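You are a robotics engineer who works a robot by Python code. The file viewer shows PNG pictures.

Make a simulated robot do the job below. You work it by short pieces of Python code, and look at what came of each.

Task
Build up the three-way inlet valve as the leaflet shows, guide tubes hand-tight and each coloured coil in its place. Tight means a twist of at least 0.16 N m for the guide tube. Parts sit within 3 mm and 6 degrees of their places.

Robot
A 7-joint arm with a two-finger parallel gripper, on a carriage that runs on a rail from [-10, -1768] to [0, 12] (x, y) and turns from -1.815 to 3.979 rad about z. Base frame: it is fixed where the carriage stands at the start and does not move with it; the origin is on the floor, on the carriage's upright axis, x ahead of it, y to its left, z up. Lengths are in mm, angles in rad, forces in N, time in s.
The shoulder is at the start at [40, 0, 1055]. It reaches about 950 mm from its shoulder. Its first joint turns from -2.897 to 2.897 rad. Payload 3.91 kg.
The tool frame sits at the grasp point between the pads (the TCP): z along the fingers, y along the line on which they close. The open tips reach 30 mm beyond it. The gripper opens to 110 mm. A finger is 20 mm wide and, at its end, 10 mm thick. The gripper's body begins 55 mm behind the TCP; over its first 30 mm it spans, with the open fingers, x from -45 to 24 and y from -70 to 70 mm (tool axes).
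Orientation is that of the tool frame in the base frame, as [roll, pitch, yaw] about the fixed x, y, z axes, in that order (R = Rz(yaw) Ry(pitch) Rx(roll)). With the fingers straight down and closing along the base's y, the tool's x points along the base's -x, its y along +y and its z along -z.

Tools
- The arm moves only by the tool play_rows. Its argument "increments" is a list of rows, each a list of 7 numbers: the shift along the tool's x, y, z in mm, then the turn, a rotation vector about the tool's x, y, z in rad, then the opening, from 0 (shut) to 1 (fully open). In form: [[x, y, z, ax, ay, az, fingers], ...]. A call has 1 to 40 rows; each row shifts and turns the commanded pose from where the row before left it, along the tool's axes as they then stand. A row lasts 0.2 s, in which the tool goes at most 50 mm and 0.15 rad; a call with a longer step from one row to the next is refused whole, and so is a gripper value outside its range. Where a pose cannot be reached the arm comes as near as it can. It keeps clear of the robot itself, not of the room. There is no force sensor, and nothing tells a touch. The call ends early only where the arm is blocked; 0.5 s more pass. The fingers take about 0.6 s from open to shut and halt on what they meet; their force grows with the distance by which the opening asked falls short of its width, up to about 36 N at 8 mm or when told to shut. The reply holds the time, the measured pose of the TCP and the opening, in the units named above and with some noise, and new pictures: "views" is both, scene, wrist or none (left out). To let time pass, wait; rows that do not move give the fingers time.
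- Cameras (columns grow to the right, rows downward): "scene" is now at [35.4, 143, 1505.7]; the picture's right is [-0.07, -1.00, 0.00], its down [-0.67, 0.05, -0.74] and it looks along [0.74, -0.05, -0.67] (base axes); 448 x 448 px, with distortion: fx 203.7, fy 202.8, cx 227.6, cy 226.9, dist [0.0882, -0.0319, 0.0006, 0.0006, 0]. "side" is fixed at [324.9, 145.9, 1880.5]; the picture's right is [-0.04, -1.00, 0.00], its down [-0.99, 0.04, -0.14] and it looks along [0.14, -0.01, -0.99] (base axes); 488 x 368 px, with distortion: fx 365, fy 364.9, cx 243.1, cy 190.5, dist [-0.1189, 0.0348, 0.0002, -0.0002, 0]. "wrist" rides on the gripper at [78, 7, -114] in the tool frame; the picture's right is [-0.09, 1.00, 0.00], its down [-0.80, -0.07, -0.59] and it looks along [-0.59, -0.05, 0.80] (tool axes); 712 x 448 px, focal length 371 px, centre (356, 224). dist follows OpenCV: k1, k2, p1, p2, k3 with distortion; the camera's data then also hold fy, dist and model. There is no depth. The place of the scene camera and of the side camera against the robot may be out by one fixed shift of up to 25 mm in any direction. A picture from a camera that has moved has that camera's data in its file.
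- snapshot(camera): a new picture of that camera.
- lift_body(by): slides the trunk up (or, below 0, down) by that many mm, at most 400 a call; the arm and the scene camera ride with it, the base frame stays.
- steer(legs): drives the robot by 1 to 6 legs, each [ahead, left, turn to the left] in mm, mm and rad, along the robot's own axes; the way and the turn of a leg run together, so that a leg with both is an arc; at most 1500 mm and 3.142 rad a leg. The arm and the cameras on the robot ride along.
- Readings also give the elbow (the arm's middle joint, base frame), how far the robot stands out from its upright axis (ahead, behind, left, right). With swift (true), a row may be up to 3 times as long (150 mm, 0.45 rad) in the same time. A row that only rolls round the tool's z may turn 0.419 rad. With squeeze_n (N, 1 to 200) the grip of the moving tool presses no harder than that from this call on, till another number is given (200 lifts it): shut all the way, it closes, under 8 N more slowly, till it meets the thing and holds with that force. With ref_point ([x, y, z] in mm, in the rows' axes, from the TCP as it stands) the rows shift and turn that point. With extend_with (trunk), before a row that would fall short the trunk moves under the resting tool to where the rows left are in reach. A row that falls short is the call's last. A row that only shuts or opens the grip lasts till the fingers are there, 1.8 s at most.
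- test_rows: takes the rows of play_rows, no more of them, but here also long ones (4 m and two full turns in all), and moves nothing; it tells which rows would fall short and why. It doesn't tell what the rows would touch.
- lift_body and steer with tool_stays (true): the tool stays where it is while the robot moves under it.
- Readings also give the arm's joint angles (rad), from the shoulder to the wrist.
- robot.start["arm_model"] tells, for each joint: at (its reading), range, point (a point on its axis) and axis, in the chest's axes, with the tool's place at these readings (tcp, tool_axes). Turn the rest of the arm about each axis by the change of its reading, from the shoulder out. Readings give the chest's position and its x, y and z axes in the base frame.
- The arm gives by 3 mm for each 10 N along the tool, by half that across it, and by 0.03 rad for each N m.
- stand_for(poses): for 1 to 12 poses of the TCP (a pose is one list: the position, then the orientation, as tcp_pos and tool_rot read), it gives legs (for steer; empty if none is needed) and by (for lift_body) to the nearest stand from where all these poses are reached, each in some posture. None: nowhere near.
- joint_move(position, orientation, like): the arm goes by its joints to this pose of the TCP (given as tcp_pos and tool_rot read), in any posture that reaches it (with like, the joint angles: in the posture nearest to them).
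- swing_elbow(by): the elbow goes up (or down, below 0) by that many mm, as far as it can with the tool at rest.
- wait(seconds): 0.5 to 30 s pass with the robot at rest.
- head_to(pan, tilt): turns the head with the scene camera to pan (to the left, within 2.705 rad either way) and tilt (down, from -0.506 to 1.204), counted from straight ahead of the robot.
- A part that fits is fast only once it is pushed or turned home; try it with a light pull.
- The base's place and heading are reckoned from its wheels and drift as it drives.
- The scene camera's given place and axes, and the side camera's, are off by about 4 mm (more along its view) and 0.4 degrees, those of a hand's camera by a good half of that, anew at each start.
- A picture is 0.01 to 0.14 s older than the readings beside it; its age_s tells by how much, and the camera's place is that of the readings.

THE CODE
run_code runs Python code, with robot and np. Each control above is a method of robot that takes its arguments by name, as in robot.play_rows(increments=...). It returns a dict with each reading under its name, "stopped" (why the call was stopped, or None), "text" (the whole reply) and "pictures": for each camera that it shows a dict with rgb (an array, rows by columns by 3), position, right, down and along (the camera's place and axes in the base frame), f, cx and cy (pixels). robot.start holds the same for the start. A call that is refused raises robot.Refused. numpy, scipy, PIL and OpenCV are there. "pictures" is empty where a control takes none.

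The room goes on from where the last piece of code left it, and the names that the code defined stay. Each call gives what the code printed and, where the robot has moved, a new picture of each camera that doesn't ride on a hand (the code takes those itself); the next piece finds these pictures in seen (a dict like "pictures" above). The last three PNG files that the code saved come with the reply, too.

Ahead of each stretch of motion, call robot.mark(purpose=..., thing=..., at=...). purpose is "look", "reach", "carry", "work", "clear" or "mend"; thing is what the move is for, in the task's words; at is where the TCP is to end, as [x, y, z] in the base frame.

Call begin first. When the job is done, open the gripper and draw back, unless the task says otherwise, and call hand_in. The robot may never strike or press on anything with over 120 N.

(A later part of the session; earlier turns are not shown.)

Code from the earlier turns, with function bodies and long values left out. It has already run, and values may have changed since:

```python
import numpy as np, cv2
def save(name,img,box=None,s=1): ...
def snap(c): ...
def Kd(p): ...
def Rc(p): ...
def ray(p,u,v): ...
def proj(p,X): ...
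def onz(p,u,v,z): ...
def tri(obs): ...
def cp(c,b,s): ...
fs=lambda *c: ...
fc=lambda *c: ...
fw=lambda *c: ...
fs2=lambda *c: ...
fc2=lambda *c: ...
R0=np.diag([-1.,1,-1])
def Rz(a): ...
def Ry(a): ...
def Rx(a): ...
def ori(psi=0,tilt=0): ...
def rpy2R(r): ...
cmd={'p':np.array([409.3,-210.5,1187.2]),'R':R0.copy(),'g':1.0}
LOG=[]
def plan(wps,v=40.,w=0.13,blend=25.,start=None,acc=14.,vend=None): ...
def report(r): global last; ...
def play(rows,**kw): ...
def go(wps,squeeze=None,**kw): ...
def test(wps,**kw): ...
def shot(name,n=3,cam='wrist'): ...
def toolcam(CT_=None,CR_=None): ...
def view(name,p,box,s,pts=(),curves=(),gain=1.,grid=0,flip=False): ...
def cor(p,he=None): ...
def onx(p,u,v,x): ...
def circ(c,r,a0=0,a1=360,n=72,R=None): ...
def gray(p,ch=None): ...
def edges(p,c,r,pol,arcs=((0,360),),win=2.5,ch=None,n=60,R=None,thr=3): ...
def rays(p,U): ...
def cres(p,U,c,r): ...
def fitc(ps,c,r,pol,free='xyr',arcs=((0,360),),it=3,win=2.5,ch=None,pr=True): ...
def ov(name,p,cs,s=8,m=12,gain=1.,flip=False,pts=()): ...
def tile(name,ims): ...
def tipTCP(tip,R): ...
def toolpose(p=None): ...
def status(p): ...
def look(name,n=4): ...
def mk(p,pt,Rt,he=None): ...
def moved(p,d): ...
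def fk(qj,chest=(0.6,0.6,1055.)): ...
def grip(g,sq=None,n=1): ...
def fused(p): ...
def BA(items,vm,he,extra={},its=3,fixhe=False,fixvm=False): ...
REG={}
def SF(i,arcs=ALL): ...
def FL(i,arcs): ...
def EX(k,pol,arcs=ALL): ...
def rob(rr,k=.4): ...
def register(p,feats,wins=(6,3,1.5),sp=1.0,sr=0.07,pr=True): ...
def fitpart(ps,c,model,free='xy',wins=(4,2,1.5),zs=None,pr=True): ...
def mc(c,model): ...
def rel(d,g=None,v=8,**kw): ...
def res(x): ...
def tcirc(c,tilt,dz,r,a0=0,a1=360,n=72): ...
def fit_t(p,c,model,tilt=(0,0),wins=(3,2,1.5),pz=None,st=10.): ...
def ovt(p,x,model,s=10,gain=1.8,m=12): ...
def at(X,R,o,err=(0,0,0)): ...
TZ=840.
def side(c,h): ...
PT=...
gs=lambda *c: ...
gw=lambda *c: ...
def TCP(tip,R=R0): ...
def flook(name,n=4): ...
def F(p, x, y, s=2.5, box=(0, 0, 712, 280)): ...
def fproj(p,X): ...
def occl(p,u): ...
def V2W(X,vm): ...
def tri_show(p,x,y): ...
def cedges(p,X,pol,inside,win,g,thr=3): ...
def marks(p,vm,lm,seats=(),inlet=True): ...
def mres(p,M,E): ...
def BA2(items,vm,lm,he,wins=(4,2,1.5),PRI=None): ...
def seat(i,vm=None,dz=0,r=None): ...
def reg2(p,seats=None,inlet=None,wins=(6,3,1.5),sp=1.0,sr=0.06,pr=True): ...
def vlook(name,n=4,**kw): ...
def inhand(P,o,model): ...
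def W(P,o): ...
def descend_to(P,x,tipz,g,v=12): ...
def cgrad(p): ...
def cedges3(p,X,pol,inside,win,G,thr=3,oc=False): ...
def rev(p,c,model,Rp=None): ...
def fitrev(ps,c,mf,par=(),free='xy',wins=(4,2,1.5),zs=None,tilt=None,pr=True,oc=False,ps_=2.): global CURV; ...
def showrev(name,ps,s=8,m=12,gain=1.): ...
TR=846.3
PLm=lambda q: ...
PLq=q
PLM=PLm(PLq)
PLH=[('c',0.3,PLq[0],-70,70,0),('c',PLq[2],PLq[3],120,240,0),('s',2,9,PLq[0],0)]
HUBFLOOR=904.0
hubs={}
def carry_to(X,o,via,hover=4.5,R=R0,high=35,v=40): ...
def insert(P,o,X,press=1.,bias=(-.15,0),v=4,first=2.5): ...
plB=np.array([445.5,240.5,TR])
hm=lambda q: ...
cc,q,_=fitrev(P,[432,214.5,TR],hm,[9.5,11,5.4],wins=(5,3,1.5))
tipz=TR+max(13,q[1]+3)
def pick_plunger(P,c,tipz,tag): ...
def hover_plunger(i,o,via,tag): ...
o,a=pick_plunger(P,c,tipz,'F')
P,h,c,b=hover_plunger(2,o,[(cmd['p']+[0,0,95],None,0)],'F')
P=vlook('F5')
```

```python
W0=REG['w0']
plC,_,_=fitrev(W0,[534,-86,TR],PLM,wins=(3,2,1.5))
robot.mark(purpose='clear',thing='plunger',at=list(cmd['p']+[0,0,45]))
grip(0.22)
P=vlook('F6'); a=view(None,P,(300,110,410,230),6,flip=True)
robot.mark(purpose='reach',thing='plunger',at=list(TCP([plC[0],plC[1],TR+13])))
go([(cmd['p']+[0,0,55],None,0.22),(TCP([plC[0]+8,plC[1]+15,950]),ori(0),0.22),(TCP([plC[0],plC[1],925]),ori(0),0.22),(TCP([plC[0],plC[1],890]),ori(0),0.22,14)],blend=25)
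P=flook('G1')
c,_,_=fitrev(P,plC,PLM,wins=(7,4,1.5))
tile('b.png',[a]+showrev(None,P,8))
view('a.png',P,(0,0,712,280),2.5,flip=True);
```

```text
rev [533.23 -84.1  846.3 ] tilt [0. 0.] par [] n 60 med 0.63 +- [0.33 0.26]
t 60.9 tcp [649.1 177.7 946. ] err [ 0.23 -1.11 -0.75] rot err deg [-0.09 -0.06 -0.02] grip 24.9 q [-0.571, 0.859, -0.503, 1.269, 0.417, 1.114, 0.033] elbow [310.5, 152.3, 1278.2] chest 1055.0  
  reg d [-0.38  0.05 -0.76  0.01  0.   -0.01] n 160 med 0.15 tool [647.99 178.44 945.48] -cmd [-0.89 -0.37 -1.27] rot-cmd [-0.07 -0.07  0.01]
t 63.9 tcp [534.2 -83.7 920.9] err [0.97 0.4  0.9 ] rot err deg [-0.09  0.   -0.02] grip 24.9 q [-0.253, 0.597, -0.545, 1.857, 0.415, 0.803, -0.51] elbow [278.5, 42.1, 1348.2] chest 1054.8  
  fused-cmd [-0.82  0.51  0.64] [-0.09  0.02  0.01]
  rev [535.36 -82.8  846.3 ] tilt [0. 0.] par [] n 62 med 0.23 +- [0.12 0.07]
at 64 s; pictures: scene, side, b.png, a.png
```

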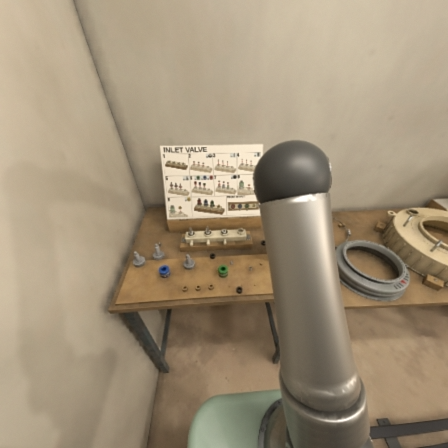

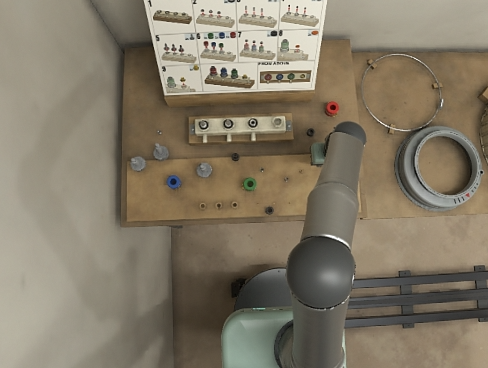

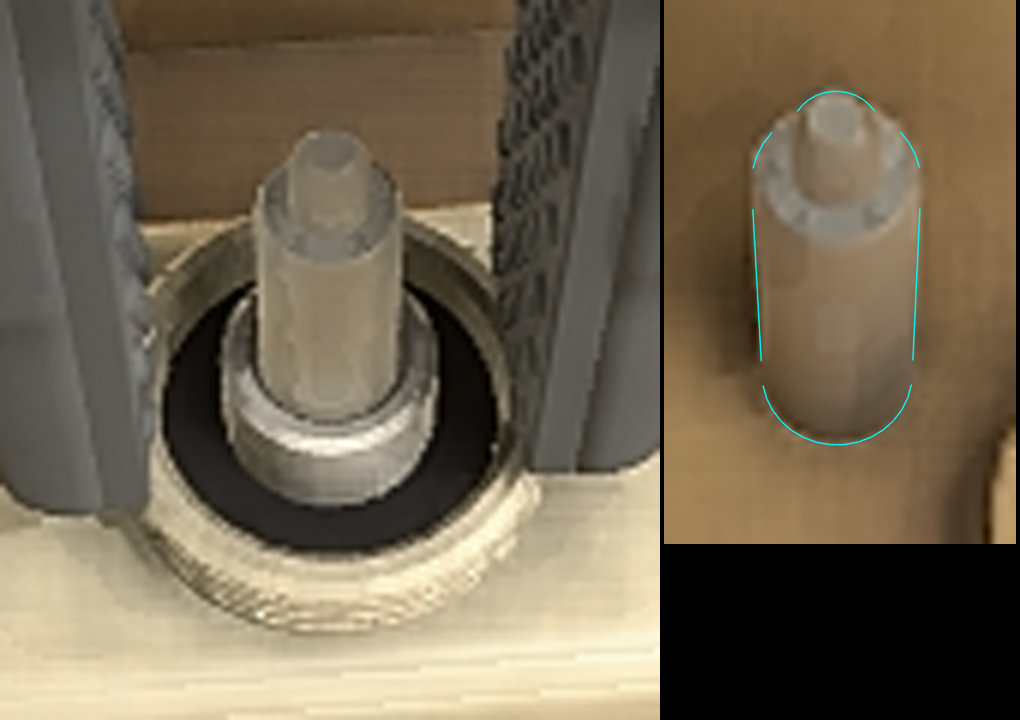

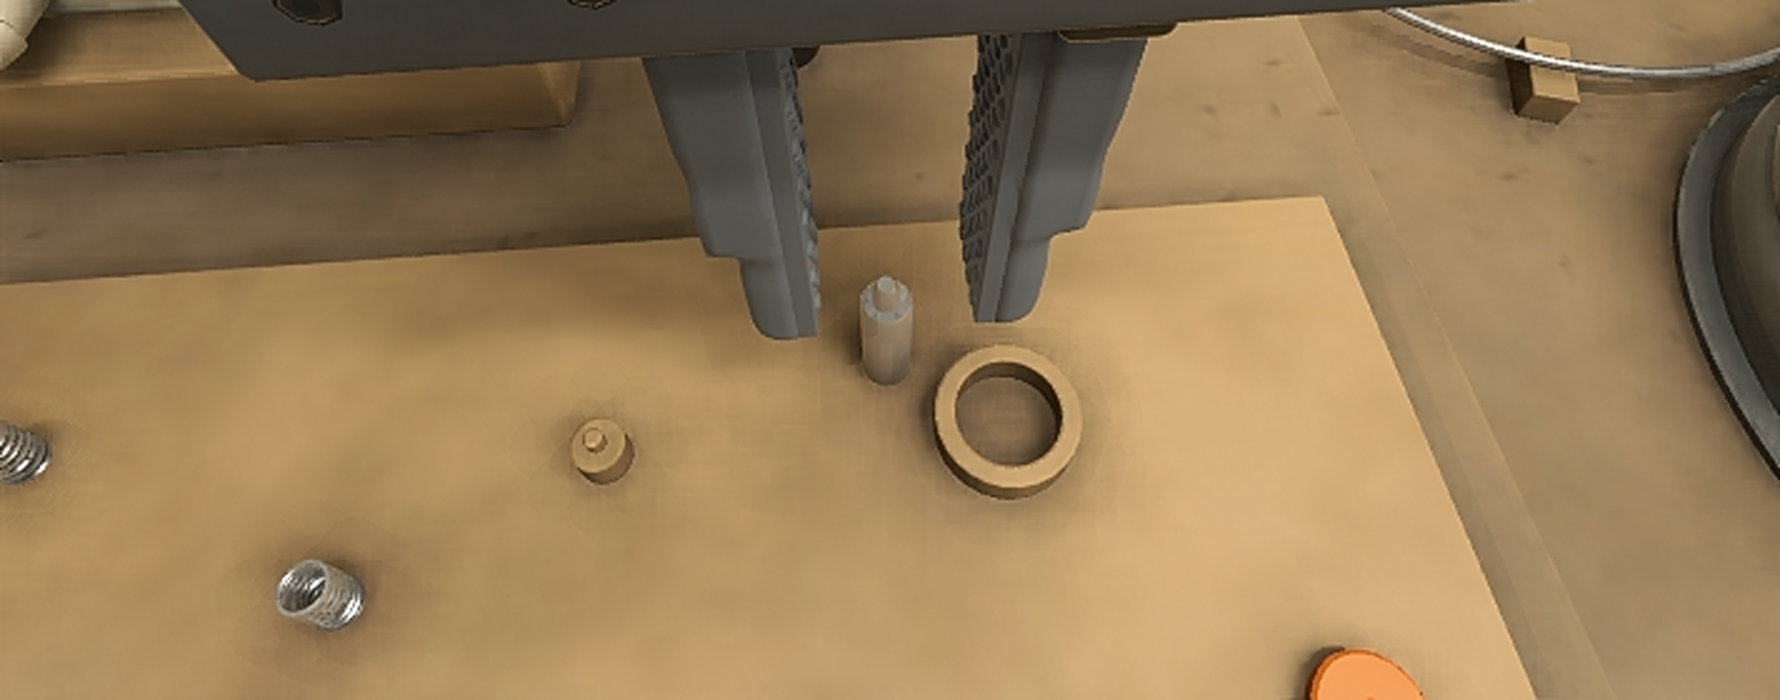

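```python
o,a=pick_plunger(P,c,TR+13.5,'G')
P,h,c,b=hover_plunger(3,o,[(cmd['p']+[0,0,85],None,0)],'G')
tile('a.png',a+b)
```

```text
t 65.0 tcp [536.4 -85.  888. ] err [ 0.21 -1.68 -1.48] rot err deg [-0.09 -0.06 -0.02] grip 23.0 q [-0.222, 0.658, -0.506, 1.854, 0.45, 0.745, -0.532] elbow [296.8, 38.1, 1337.1] chest 1054.6  
  fused-cmd [-0.06 -0.41 -0.62] [-0.07 -0.04  0.  ]
  rev [534.55 -82.89 846.3 ] tilt [0. 0.] par [] n 62 med 0.19 +- [0.09 0.06]
in tool [ 1.61  0.89 42.56]
t 65.9 tcp [537.5 -84.  888.4] err [ 1.31 -0.68 -1.08] rot err deg [-0.03 -0.06 -0.02] grip 8.9 q [-0.222, 0.658, -0.504, 1.854, 0.452, 0.744, -0.534] elbow [296.8, 38.1, 1337.1] chest 1054.5  
  fused-cmd [ 0.32  0.21 -0.92] [-0.03 -0.06  0.05]
  rev [535.17 -83.26 846.3 ] tilt [-0.59 -0.67] par [] n 32 med 0.22 +- [0.15 0.13 0.4  0.49]
in tool [ 1.39 -0.13 42.26]
t 68.9 tcp [651.  109.9 960.4] err [-0.35 -0.13 -0.84] rot err deg [-0.09  0.   -0.02] grip 8.9 q [-0.487, 0.81, -0.522, 1.328, 0.414, 1.11, -0.082] elbow [313.9, 119.5, 1294.2] chest 1054.7  
  reg d [-0.68  0.13 -0.03 -0.03  0.01  0.01] n 168 med 0.17 tool [649.72 110.08 959.98] -cmd [-1.62  0.05 -1.26] rot-cmd [-0.1  -0.02 -0.03]
  rev [649.95 110.09 912.98] tilt [0. 0.] par [] n 28 med 0.15 +- [0.1  0.13]
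  rev [647.64 110.2  917.72] tilt [0. 0.] par [] n 23 med 0.73 +- [0.15 0.2 ]
model [648.36 109.89 917.72]
at 69 s; pictures: scene, side, a.png
```

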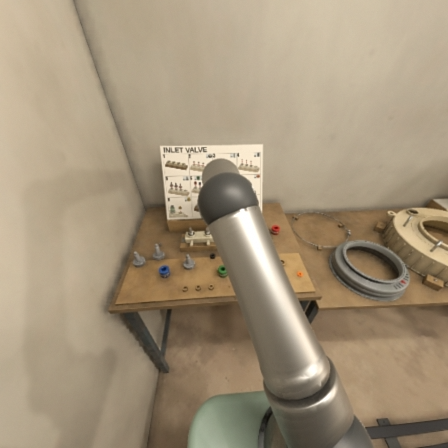

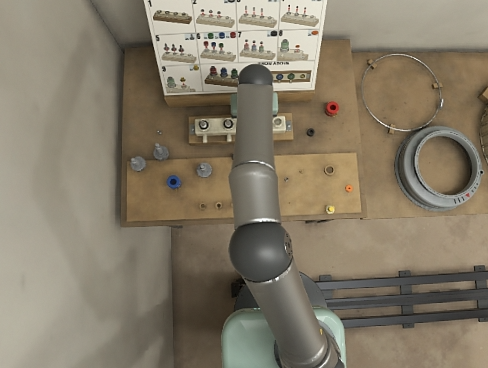

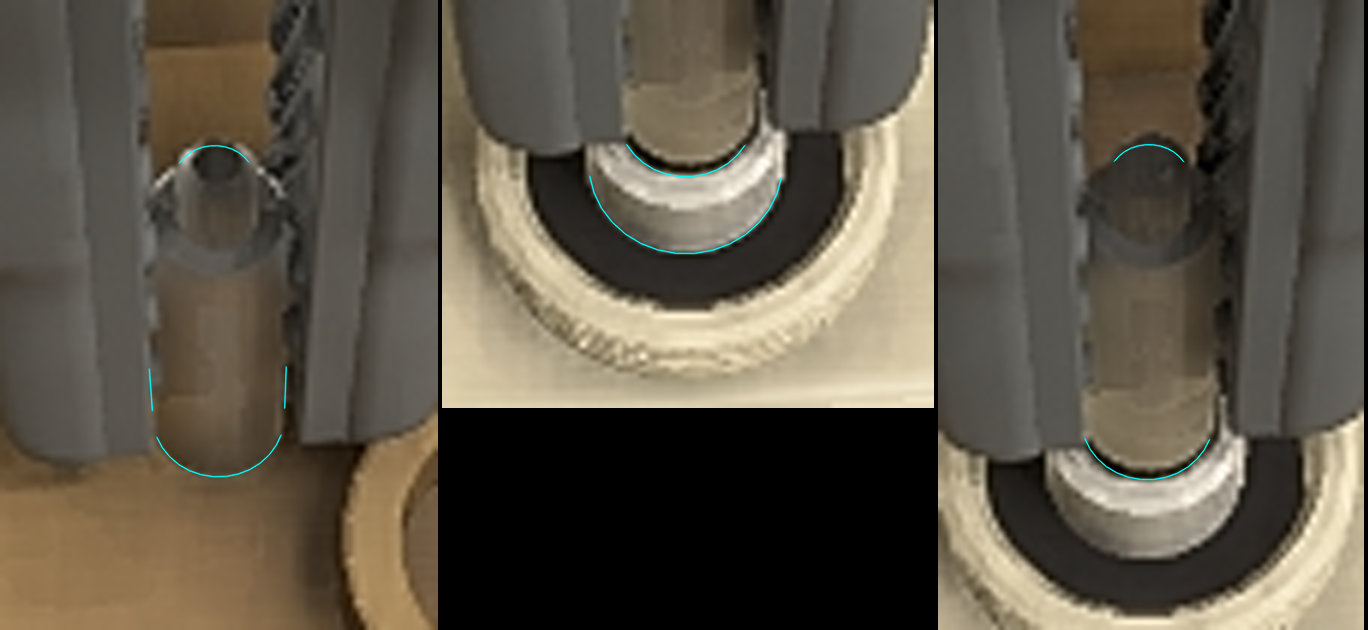

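```python
insert(P,o,np.r_[h[:2],HUBFLOOR],bias=(-.2,0),press=.7)
P=vlook('G5'); print('bottom',W(P,o))
view('a.png',P,(300,110,410,230),6,flip=True)
G1=REG['G1'];C4=REG['C4'];V=REG['V1']
tile('b.png',[view(None,G1,(555,15,610,65),11,grid=10),view(None,C4,(570,75,620,120),11,grid=10),view(None,V,(618,10,662,48),11,grid=10)])
```

```text
move [  1.39   0.21 -13.72]
t 70.0 tcp [653.2 110.4 944.9] err [ 0.46  0.16 -1.92] rot err deg [-0.09 -0.06 -0.02] grip 8.9 q [-0.482, 0.831, -0.511, 1.33, 0.419, 1.086, -0.086] elbow [317.8, 121.7, 1289.2] chest 1054.7  
  reg d [-0.14 -0.28 -0.13 -0.01 -0.01 -0.04] n 160 med 0.17 tool [652.04 110.8  945.24] -cmd [-0.7   0.57 -1.57] rot-cmd [-0.06 -0.07 -0.01]
bottom [650.71 110.64 902.99]
at 70 s; pictures: scene, side, a.png, b.png
```

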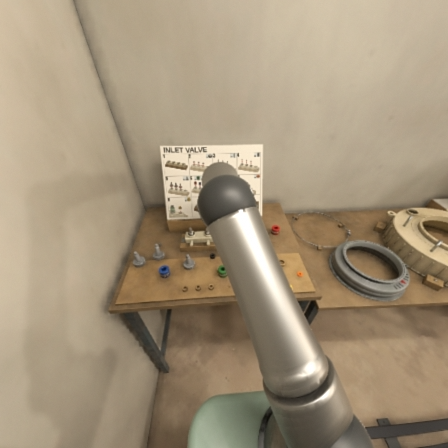

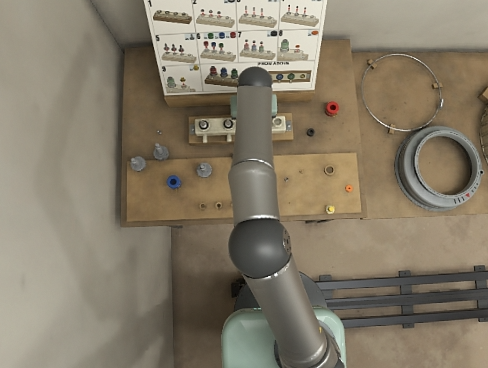

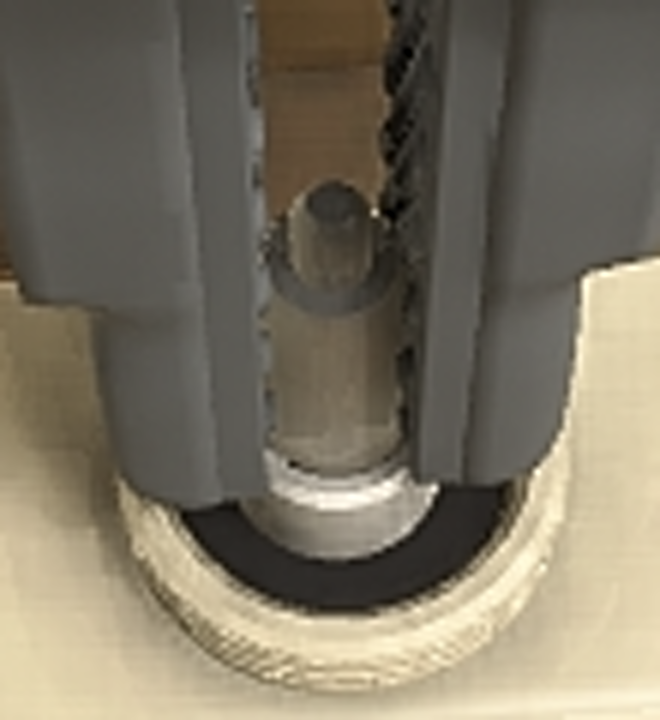

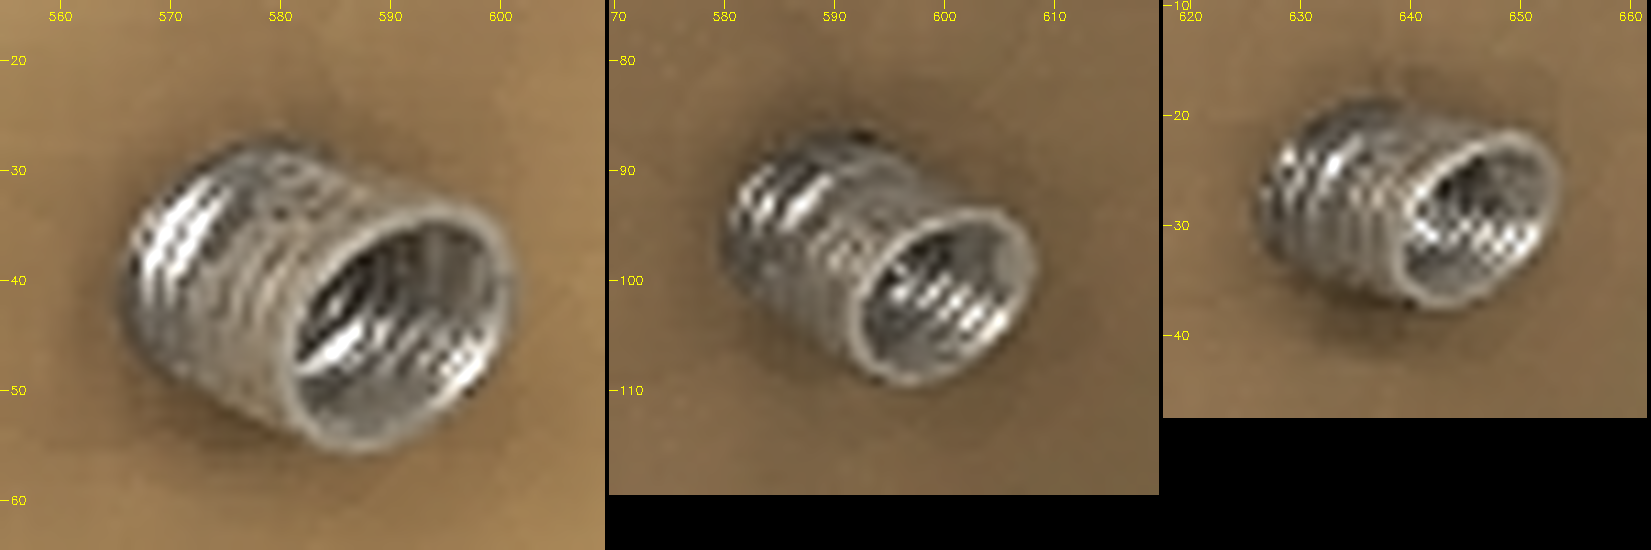

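```python
GY=(-0.5,-0.3,1.0)
YO=(0.6,0.3,-0.9)  # outward = more yellow
SPm=lambda q:[('c',0.3,q[0],-80,80,YO),('s',2,q[1]-2,q[0],YO),('c',q[1]-.3,q[0],100,260,(0,0,-1.))]
t=onz(G1,590.8,44.4,TR+15); print(t)
spC,SPq,_=fitrev(G1,[t[0],t[1],TR],SPm,[4.6,15]); a=showrev(None,G1,10)
t=onz(C4,599.8,101.5,TZ+15); print(t)
spA,q2,_=fitrev([C4,V],[t[0],t[1],TZ],SPm,SPq,'xyz',zs=.7); b=showrev(None,[C4,V],10)
tile('a.png',a+b)
F1=REG['F1']
print(onz(*F(G1,15,452),TR+7),onz(*F(F1,1432,35),TR+3),PT['spB'])
# plunger tops as they stand
for k,i in (('E6',1),('F6',2)):
    fitrev(REG[k],np.r_[hubs[i][:2],904],[('s',12,26,5,0),('c',PLq[2],PLq[3],120,240,0)],tilt=2)
```

```text
[497.5   20.43 861.3 ]
Traceback (most recent call last):
  File "code53", line 6, in <module>
    spC,SPq,_=fitrev(G1,[t[0],t[1],TR],SPm,[4.6,15]); a=showrev(None,G1,10)
              ~~~~~~^^^^^^^^^^^^^^^^^^^^^^^^^^^^^^^^
  File "code42", line 43, in fitrev
    s=least_squares(f,x[idx]);x[idx]=s.x
  File "code42", line 41, in f
    y=x.copy();y[idx]=v; rr=np.concatenate([mres(p,M(p,y),e) for p,e in zip(ps,E)])
                                            ~~~~^^^^^^^^^^^^
  File "code37", line 29, in mres
    def mres(p,M,E): return np.concatenate([((fproj(p,m[0][e[0]])-e[1])*e[2]).sum(1) for m,e in zip(M,E) if len(e[0])]+[[]])
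                                                      ~~~~^^^^^^
IndexError: index 5 is out of bounds for axis 0 with size 5
at 70 s; pictures: none, as the robot has not moved
```

```python
def rev(p,c,model,Rp=None):
    Rp=np.eye(3) if Rp is None else Rp
    d=Rp.T@(p['position']-c); az=np.degrees(np.arctan2(d[1],d[0])); L=np.hypot(d[0],d[1]); out=[]
    for m in model:
        if m[0]=='c':
            X=circ([0,0,m[1]],m[2],az+m[3],az+m[4],max(int((m[4]-m[3])/10),4)); out.append((X@Rp.T+c,m[5],np.array([0,0,m[1]])@Rp.T+c))
        else:
            da=np.arccos(min(m[3]/L,1))
            for sg in (m[5] if len(m)>5 else (1,-1)):
                a=np.radians(az)+sg*da; zs=np.linspace(m[1],m[2],9)
                out.append((np.c_[0*zs+m[3]*np.cos(a),0*zs+m[3]*np.sin(a),zs]@Rp.T+c,m[4],np.array([0,0,zs.mean()])@Rp.T+c))
    return out
t=onz(G1,590.8,44.4,TR+15)
spC,SPq,_=fitrev(G1,[t[0],t[1],TR],SPm,[4.6,15]); a=showrev(None,G1,10)
t=onz(C4,599.8,101.5,TZ+15); print(t)
spA,q2,_=fitrev([C4,V],[t[0],t[1],TZ],SPm,SPq,'xyz',zs=.7); b=showrev(None,[C4,V],10)
tile('a.png',a+b)
F1=REG['F1']
print(onz(*F(G1,15,452),TR+7),onz(*F(F1,1432,35),TR+3),PT['spB'])
for k,i in (('E6',1),('F6',2)):
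    fitrev(REG[k],np.r_[hubs[i][:2],904],[('s',12,26,5,0),('c',PLq[2],PLq[3],120,240,0)],tilt=2)
```

```text
rev [497.82  21.08 846.3 ] tilt [0. 0.] par [ 4.58 13.36] n 44 med 0.13 +- [0.1  0.17 0.09 0.49]
[655.67 382.53 855.  ]
  rev [656.22 383.28 840.15] tilt [0. 0.] par [ 4.59 13.53] n 94 med 0.10 +- [0.17 0.32 0.5  0.07 0.37]
[528.84  87.23 853.3 ] [529.97  85.53 849.3 ] [528.19  86.85 848.  ]
  rev [650.73 246.44 904.  ] tilt [0.51 0.16] par [] n 29 med 0.17 +- [1.08 0.28 1.87 0.66]
  rev [650.04 178.32 904.  ] tilt [0.43 0.1 ] par [] n 30 med 0.16 +- [1.08 0.27 1.86 0.65]
at 70 s; pictures: a.png
```

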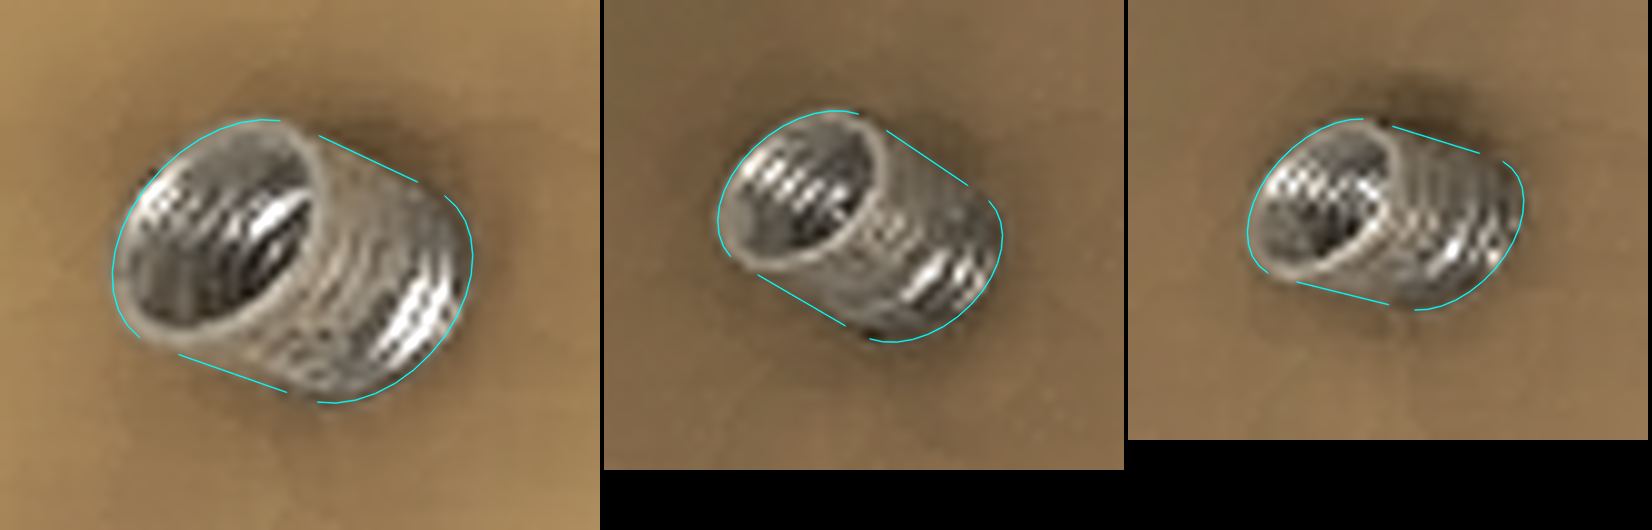

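```python
SPM=SPm([4.58,13.5])
robot.mark(purpose='clear',thing='plunger',at=list(cmd['p']+[0,0,45]))
grip(0.2)
P=vlook('G6'); a=view(None,P,(300,110,410,230),6,flip=True)
spB=np.array([529.3,86.8,TR])
robot.mark(purpose='reach',thing='spring',at=list(TCP([spB[0],spB[1],TR+3.5])))
go([(cmd['p']+[0,0,50],None,0.2),(TCP([spB[0]+8,spB[1],945]),ori(0),0.2),(TCP([spB[0],spB[1],910]),ori(0),0.2),(TCP([spB[0],spB[1],868]),ori(0),0.2,14)],blend=25)
P=flook('H1')
c,_,_=fitrev(P,spB,SPM,wins=(6,3,1.5))
tile('b.png',[a]+showrev(None,P,8))
view('a.png',P,(0,0,712,280),2.5,flip=True);
```

```text
t 70.6 tcp [653.1 110.6 944.8] err [ 0.36  0.36 -2.02] rot err deg [-0.09 -0.06 -0.02] grip 21.7 q [-0.482, 0.831, -0.511, 1.332, 0.419, 1.086, -0.086] elbow [317.8, 121.7, 1289.2] chest 1054.7  
  reg d [ 0.11  0.05  0.13 -0.01  0.01 -0.03] n 165 med 0.18 tool [651.92 111.06 945.16] -cmd [-0.81  0.82 -1.65] rot-cmd [-0.06 -0.02 -0.01]
t 73.1 tcp [530.1  87.9 898.7] err [0.8 1.1 0.7] rot err deg [-0.09 -0.06 -0.02] grip 21.7 q [-0.562, 0.63, -0.497, 1.873, 0.426, 0.744, -0.173] elbow [265.4, 118.9, 1342.1] chest 1055.1  
  fused-cmd [ 0.55  0.72 -0.89] [-0.04 -0.06 -0.02]
  rev [528.83  89.89 846.3 ] tilt [0. 0.] par [] n 41 med 0.21 +- [0.11 0.09]
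at 73 s; pictures: scene, side, b.png, a.png
```

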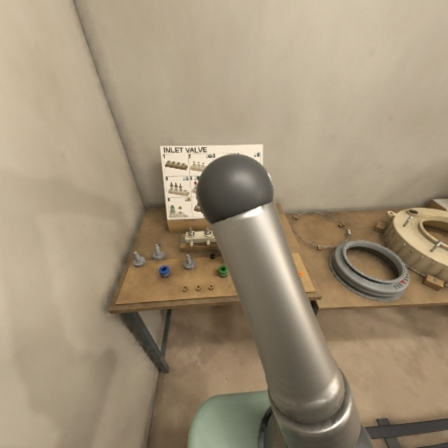

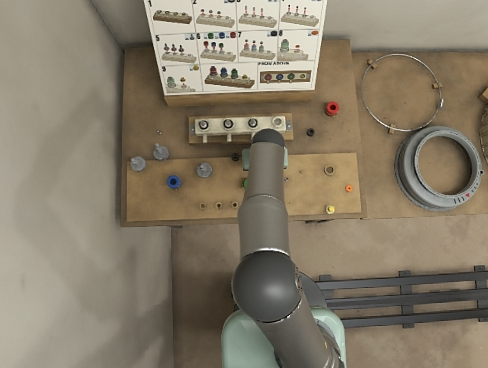

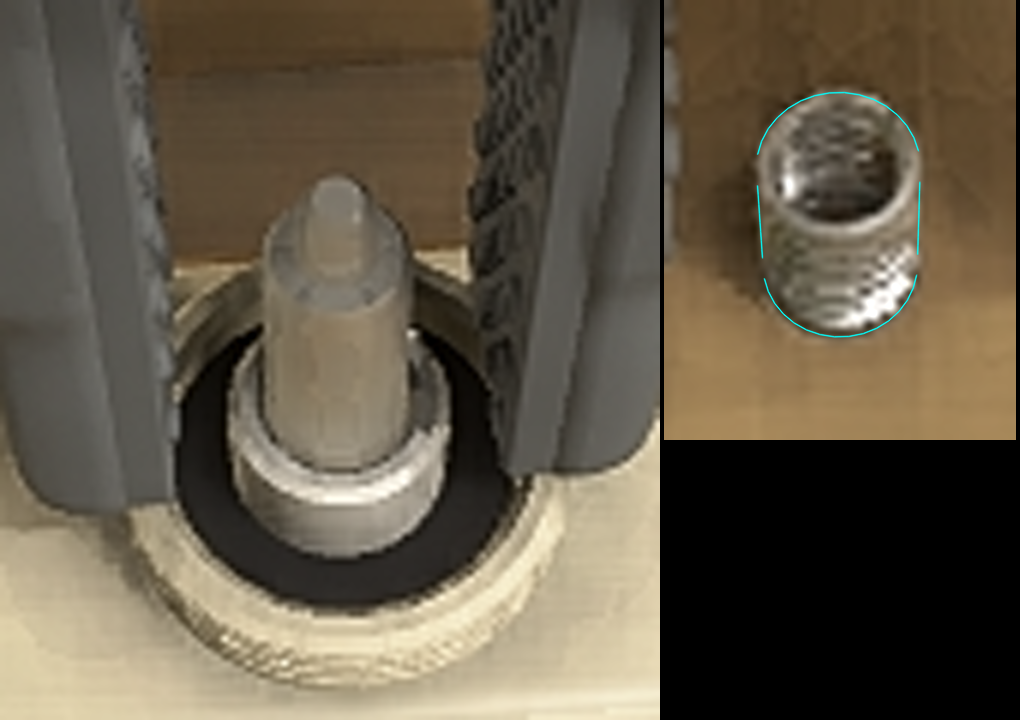

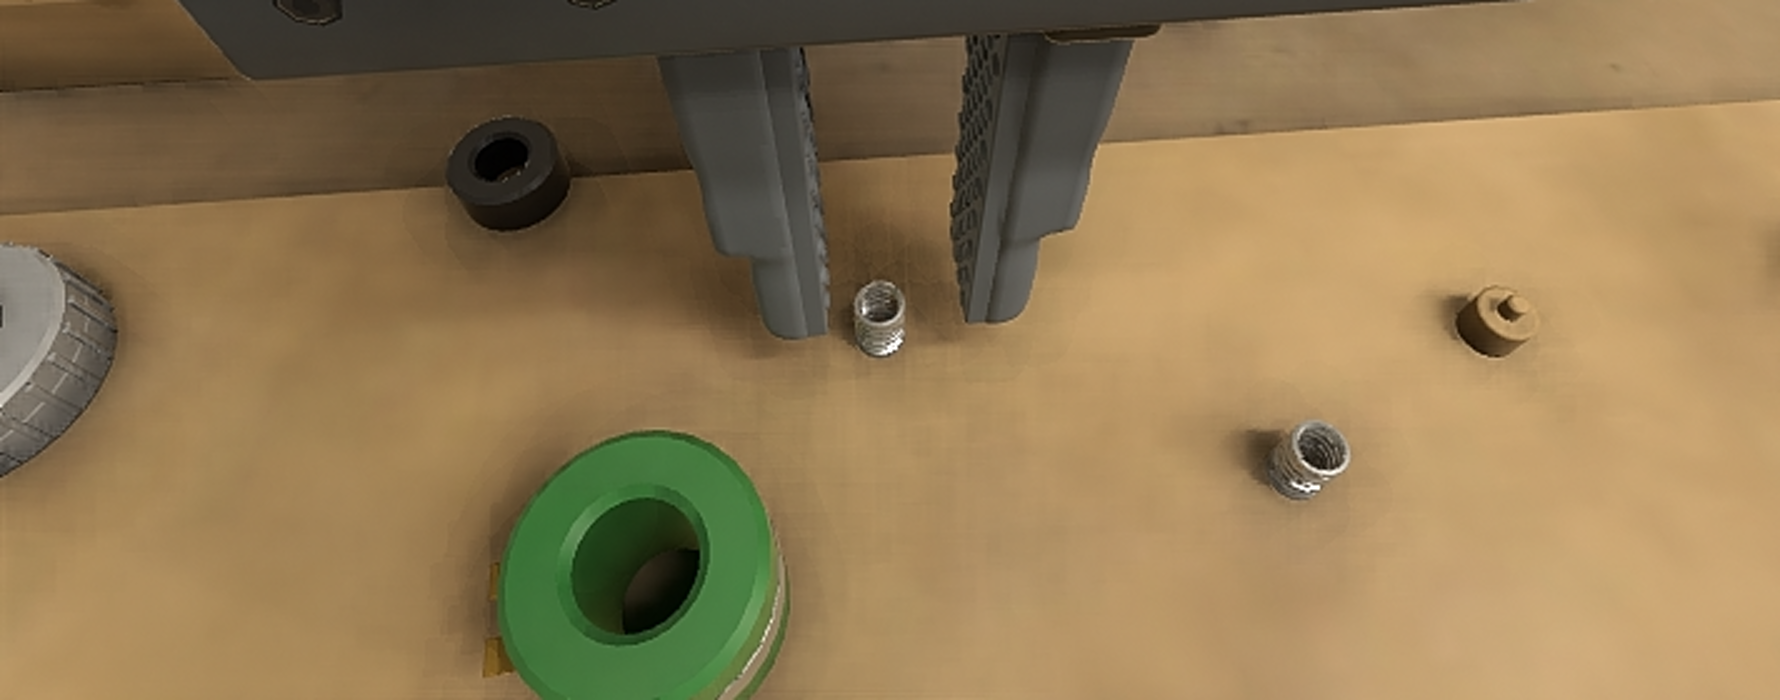

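```python
H1=REG['H1']; cB=c.copy()
spC,q,_=fitrev([G1,H1],spC,SPm,[4.58,13.5],'xyz')
PLt=lambda q:[('s',13,q[1]-2,q[0],0),('c',q[1],q[0]-.5,-60,60,0),('c',q[2],q[3],130,230,0)]
res_={}
for i,ks in {1:['E6','F4','F6'],2:['F6','G4','G6'],3:['G6']}.items():
    ps=[REG[k] for k in ks]
    if i<3: res_[i]=fitrev(ps,np.r_[hubs[i][:2],904],PLt,[5,29.5,35.5,2.2],tilt=1.)
    else: res_[i]=fitrev(ps,np.r_[650.3,110.5,904],PLt(res_[2][1]),tilt=1.)
    tile('abc'[i-1]+'.png',showrev(None,ps,7))
```

```text
rev [497.38  20.65 846.79] tilt [0. 0.] par [ 4.63 13.39] n 86 med 0.59 +- [0.07 0.07 0.32 0.08 0.47]
  rev [650.35 246.45 904.  ] tilt [0.07 0.02] par [ 5.01 31.06 36.38  2.2 ] n 113 med 0.17 +- [0.3  0.19 0.65 0.43 0.05 0.27 0.64 0.41]
  rev [650.12 177.32 904.  ] tilt [-0.47 -1.47] par [ 5.51 31.68 36.32  2.11] n 100 med 0.30 +- [0.36 0.26 0.73 0.51 0.07 0.33 0.71 0.46]
  rev [649.7  111.08 904.  ] tilt [-0.1   0.16] par [] n 31 med 0.34 +- [0.61 0.3  0.99 0.63]
at 73 s; pictures: a.png, b.png, c.png
```

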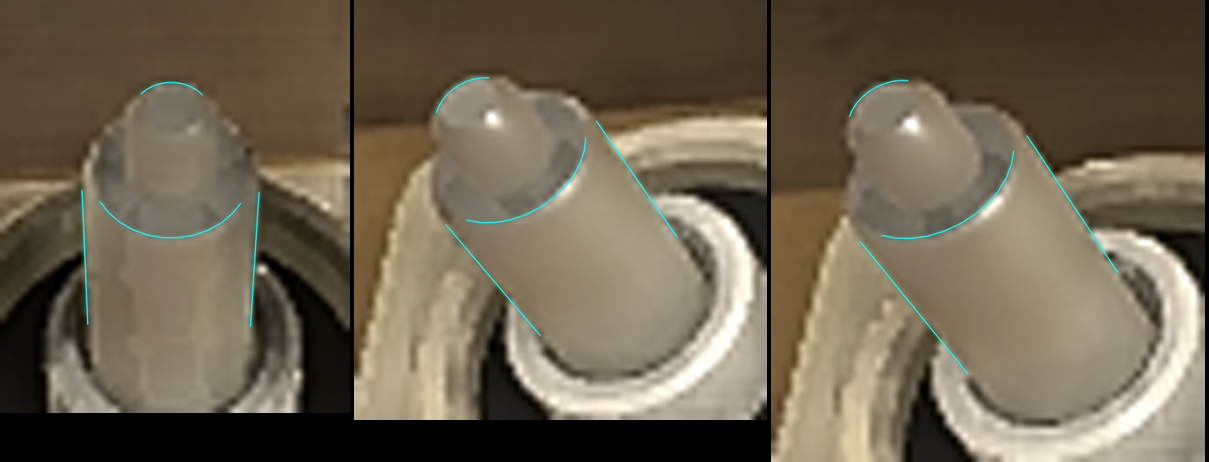

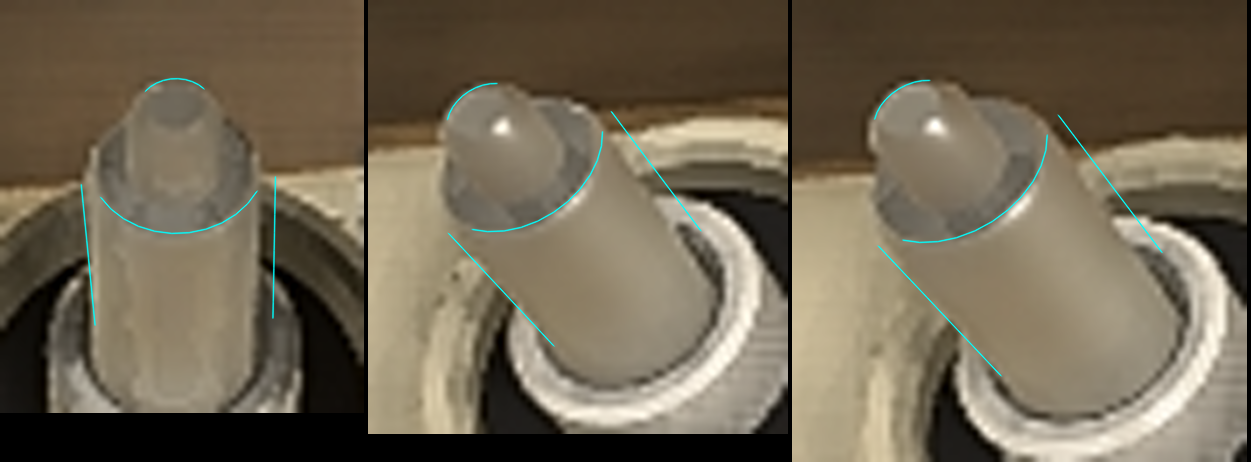

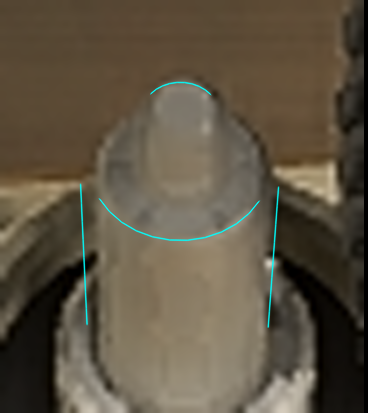

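```python
PLT=PLt([5.0,30.8,36.1,2.2]); pins={}
for i,ks,c0 in [(1,['E6','F4','F6'],[650.5,246.4]),(2,['F6','G4','G6'],[650.3,178.3]),(3,['G6'],[650.3,110.7])]:
    ps=[REG[k] for k in ks]
    c,_,tl=fitrev(ps,np.r_[c0,904],PLT,free='xyz' if i<3 else 'xy',tilt=.7,wins=(2,1.5),zs=1)
    pins[i]=c+Ry(tl[0])@Rx(tl[1])@[0,0,30.8]; print(i,pins[i])
TR=846.6
def pick_spring(P,c,z0,tag):
    descend_to(P,c,z0+4,0.18)
    P=flook(tag+'2'); c,_,_=fitrev(P,np.r_[c[:2],z0],SPM,wins=(3,1.5)); oo=P['tool'][1].T@(c-P['tool'][0]); print('in tool',oo)
    assert abs(oo[1])<2.2 and abs(oo[0])<3
    grip(0,12)
    P=flook(tag+'3'); pt,Rt=P['tool']
    c,_,tl=fitrev(P,pt+Rt@[oo[0],0,oo[2]],SPH,wins=(2.5,1.5)); o=Rt.T@(c-pt); print('in tool',o)
    return o,showrev(None,P,7,m=20)
SPH=[('c',0.3,4.58,-55,55,YO),('c',13.2,4.58,125,235,(0,0,-1.)),('c',13.5,3.7,-60,60,1)]
o,a=pick_spring(H1,cB,TR,'H')
tile('a.png',a)
```

```text
rev [650.35 246.44 904.3 ] tilt [0.03 0.01] par [] n 110 med 0.16 +- [0.26 0.18 0.21 0.54 0.38]
1 [650.36 246.43 935.1 ]
  rev [649.77 178.26 904.1 ] tilt [-0.1  -0.14] par [] n 114 med 0.17 +- [0.26 0.18 0.21 0.54 0.38]
2 [649.72 178.34 934.9 ]
  rev [649.64 110.77 904.  ] tilt [-0.03  0.04] par [] n 36 med 0.21 +- [0.42 0.21 0.69 0.48]
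3 [649.63 110.75 934.8 ]
t 74.1 tcp [528.2  87.9 880.2] err [-0.07 -1.27 -0.84] rot err deg [-0.09 -0.06 -0.02] grip 20.0 q [-0.55, 0.654, -0.476, 1.887, 0.442, 0.705, -0.183] elbow [265.4, 120.4, 1339.5] chest 1055.0  
  fused-cmd [-0.78 -0.78 -0.88] [-0.09 -0.09 -0.04]
  rev [528.95  89.38 846.6 ] tilt [0. 0.] par [] n 30 med 0.22 +- [0.1  0.11]
in tool [-1.41  1.05 33.56]
t 75.7 tcp [528.1  88.  880.1] err [-0.17 -1.17 -0.94] rot err deg [-0.09 -0.06 -0.02] grip 8.5 q [-0.55, 0.654, -0.476, 1.887, 0.443, 0.705, -0.183] elbow [265.4, 120.4, 1339.5] chest 1055.0  
  fused-cmd [-0.8  -0.68 -0.92] [-0.07 -0.09 -0.06]
  rev [529.16  88.47 846.57] tilt [0. 0.] par [] n 27 med 0.25 +- [0.1  0.16]
in tool [-1.63  0.02 33.56]
at 76 s; pictures: scene, side, a.png
```

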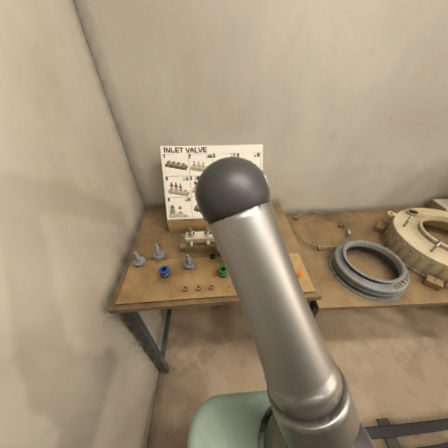

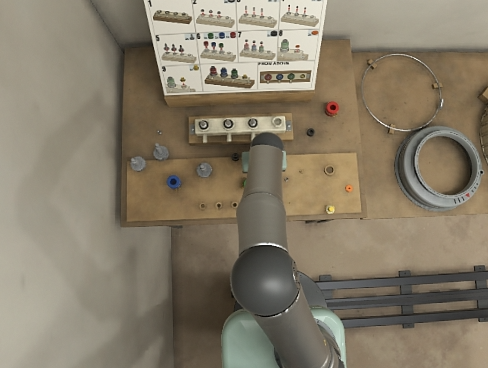

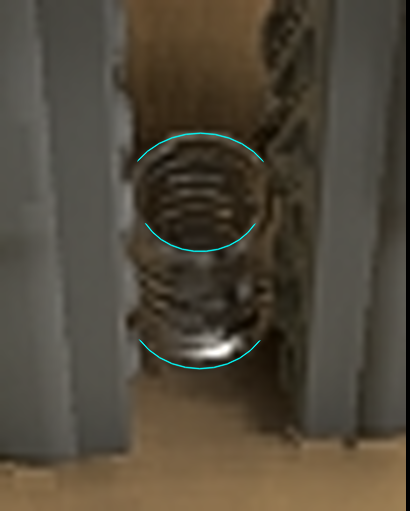

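```python
PINV=[('s',12,24,5,0),('c',30.8,4.5,-60,60,0)]
def hover_spring(i,o,via,tag):
    robot.mark(purpose='carry',thing='spring',at=list(at(pins[i],R0,o)))
    carry_to(pins[i]+[.5,0,0],o,via,hover=10.5,high=32)
    P=vlook(tag+'4')
    h,_,_=fitrev(P,pins[i]-[0,0,30.8],PINV,wins=(2,1.5)); h=h+[0,0,30.8]; a=showrev(None,P,7,m=30)
    c,_,tl=fitrev(P,W(P,o),[('c',0.3,4.58,-55,55,0),('c',13.2,4.58,125,235,0)],wins=(1.5,)); print('model',W(P,o),'pin',h,'prior',pins[i])
    return P,h,c,a+showrev(None,P,7,m=30)
P,h,c,b=hover_spring(3,o,[(cmd['p']+[0,0,105],None,0)],'H')
tile('a.png',b)
```

```text
t 78.1 tcp [649.3 111.2 977.6] err [ 0.81  0.47 -1.26] rot err deg [-0.03 -0.06 -0.02] grip 8.5 q [-0.483, 0.784, -0.511, 1.314, 0.387, 1.141, -0.063] elbow [309.0, 122.1, 1298.9] chest 1054.4  
  reg d [-0.32  0.85  0.03 -0.    0.02 -0.02] n 168 med 0.20 tool [648.81 112.27 977.77] -cmd [ 0.32  1.54 -1.09] rot-cmd [-0.07 -0.05 -0.02]
  rev [649.86 110.88 904.  ] tilt [0. 0.] par [] n 27 med 0.10 +- [0.14 0.1 ]
  rev [650.3  112.37 944.21] tilt [0. 0.] par [] n 17 med 0.37 +- [0.16 0.2 ]
model [650.47 112.25 944.21] pin [649.86 110.88 934.8 ] prior [649.63 110.75 934.8 ]
at 78 s; pictures: scene, side, a.png
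```

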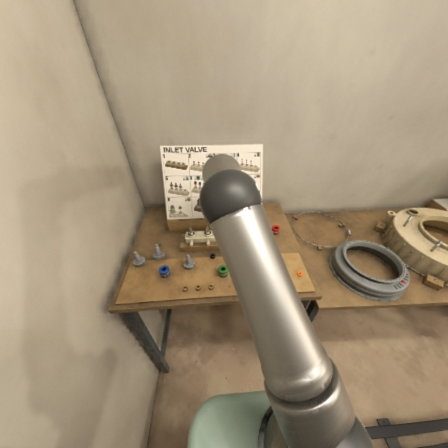

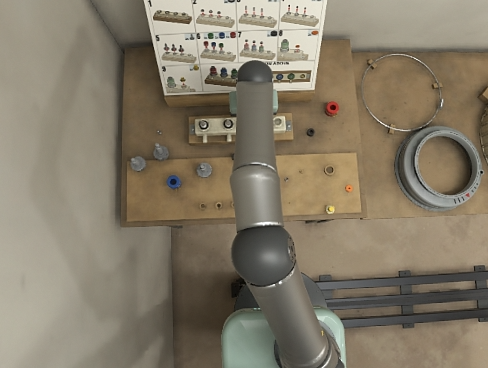

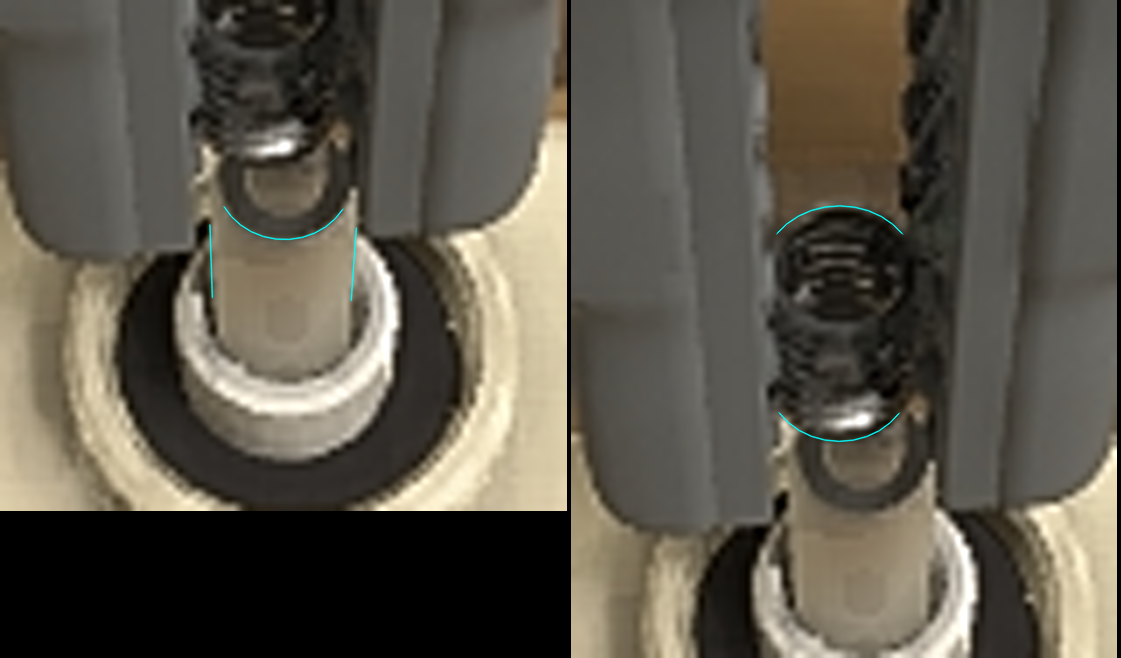

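```python
def insert(P,o,X,press=0.,relax=.35,v=4,first=2.0,R=None):
    e=P['tool'][0]-cmd['p']; d=np.array(X,float)-W(P,o); d[:2]+=relax*(e[:2]-[0.1,0]); print('  move',d)
    go([(cmd['p']+[d[0],d[1],-first],None,None),(cmd['p']+d+[0,0,-press],None,None)],v=v,blend=1.0)
insert(P,o,h+[.15,0,0],v=3)
P=vlook('H5'); print('bottom',W(P,o))
view('a.png',P,(310,105,400,200),8,flip=True,gain=1.4);
```

```text
move [-0.39 -0.83 -9.41]
t 79.3 tcp [646.4 109.8 970.9] err [-1.71 -0.1   1.45] rot err deg [-0.15 -0.29  0.03] grip 8.7 q [-0.483, 0.784, -0.508, 1.335, 0.389, 1.117, -0.068] elbow [309.0, 122.1, 1298.9] chest 1054.4  
  reg d [-0.29  0.84  0.68  0.01  0.01 -0.03] n 166 med 0.18 tool [646.79 110.95 971.11] -cmd [-1.32  1.05  1.66] rot-cmd [-0.1  -0.22 -0.03]
bottom [648.55 110.91 937.56]
at 79 s; pictures: scene, side, a.png
```

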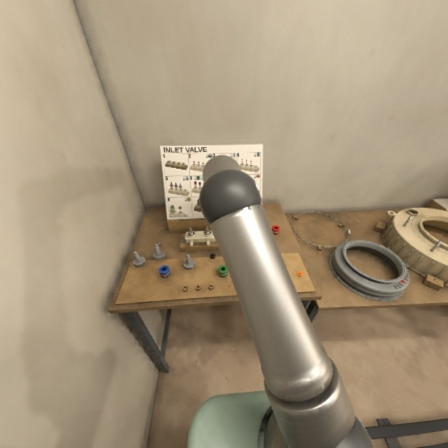

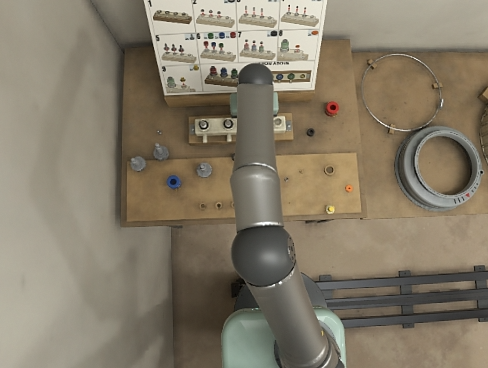

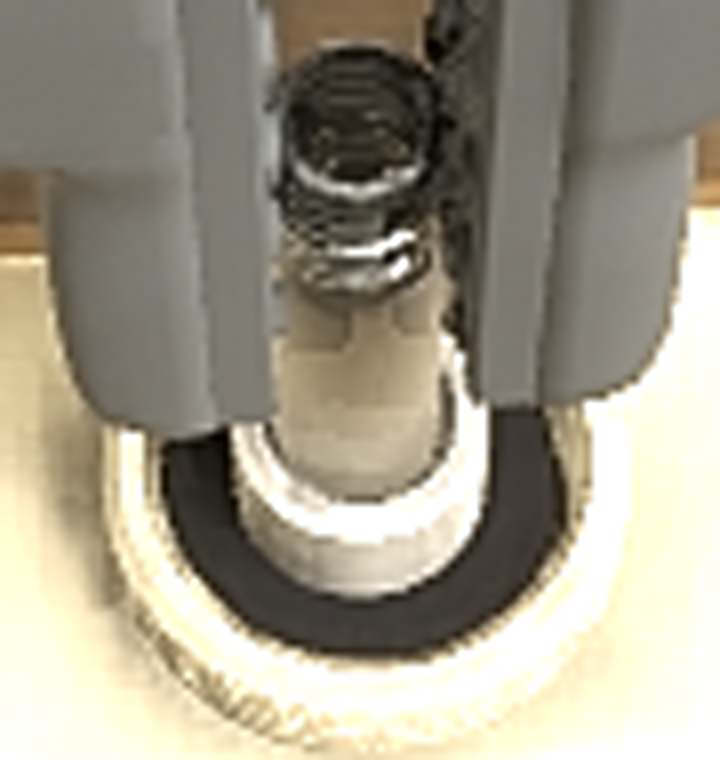

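```python
P4=REG['H4'];P5=REG['H5']
def cs(P):
    b=W(P,o); return [fproj(P,circ(b,4.58)),fproj(P,circ(b+[0,0,13.5],4.58)),fproj(P,circ(h,4.5)),fproj(P,circ(h+[0,0,5.3],2.2))]
tile('a.png',[view(None,P4,(335,130,375,200),12,flip=True,gain=2),view(None,P5,(335,130,375,200),12,flip=True,gain=2),view(None,P5,(335,130,375,200),12,flip=True,gain=2,curves=cs(P5))])
for l in LOG[-12:]: print(l[0],l[2]['joint angles'],l[2]['elbow'],l[2]['chest position'])
```

```text
[648.87 178.81 946.75] [-0.571, 0.859, -0.503, 1.269, 0.417, 1.114, 0.033] [310.5, 152.3, 1278.2] [0.7, 0.1, 1055.0]
[533.23 -84.1  920.  ] [-0.253, 0.597, -0.545, 1.857, 0.415, 0.803, -0.51] [278.5, 42.1, 1348.2] [0.7, 0.1, 1054.8]
[536.19 -83.32 889.48] [-0.222, 0.658, -0.506, 1.854, 0.45, 0.745, -0.532] [296.8, 38.1, 1337.1] [1.0, -0.3, 1054.6]
[536.19 -83.32 889.48] [-0.222, 0.658, -0.504, 1.854, 0.452, 0.744, -0.534] [296.8, 38.1, 1337.1] [1.2, -0.3, 1054.5]
[651.35 110.03 961.24] [-0.487, 0.81, -0.522, 1.328, 0.414, 1.11, -0.082] [313.9, 119.5, 1294.2] [-0.2, 0.1, 1054.7]
[652.74 110.24 946.82] [-0.482, 0.831, -0.511, 1.33, 0.419, 1.086, -0.086] [317.8, 121.7, 1289.2] [-0.2, 0.1, 1054.7]
[652.74 110.24 946.82] [-0.482, 0.831, -0.511, 1.332, 0.419, 1.086, -0.086] [317.8, 121.7, 1289.2] [-0.2, 0.1, 1054.7]
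[529.3  86.8 898. ] [-0.562, 0.63, -0.497, 1.873, 0.426, 0.744, -0.173] [265.4, 118.9, 1342.1] [-0.2, 0.1, 1055.1]
[528.27  89.17 881.04] [-0.55, 0.654, -0.476, 1.887, 0.442, 0.705, -0.183] [265.4, 120.4, 1339.5] [-0.1, 0.1, 1055.0]
[528.27  89.17 881.04] [-0.55, 0.654, -0.476, 1.887, 0.443, 0.705, -0.183] [265.4, 120.4, 1339.5] [-0.2, 0.1, 1055.0]
[648.49 110.73 978.86] [-0.483, 0.784, -0.511, 1.314, 0.387, 1.141, -0.063] [309.0, 122.1, 1298.9] [-0.0, 0.3, 1054.4]
[648.11 109.9  969.45] [-0.483, 0.784, -0.508, 1.335, 0.389, 1.117, -0.068] [309.0, 122.1, 1298.9] [-0.4, 0.2, 1054.4]
at 79 s; pictures: a.png
```

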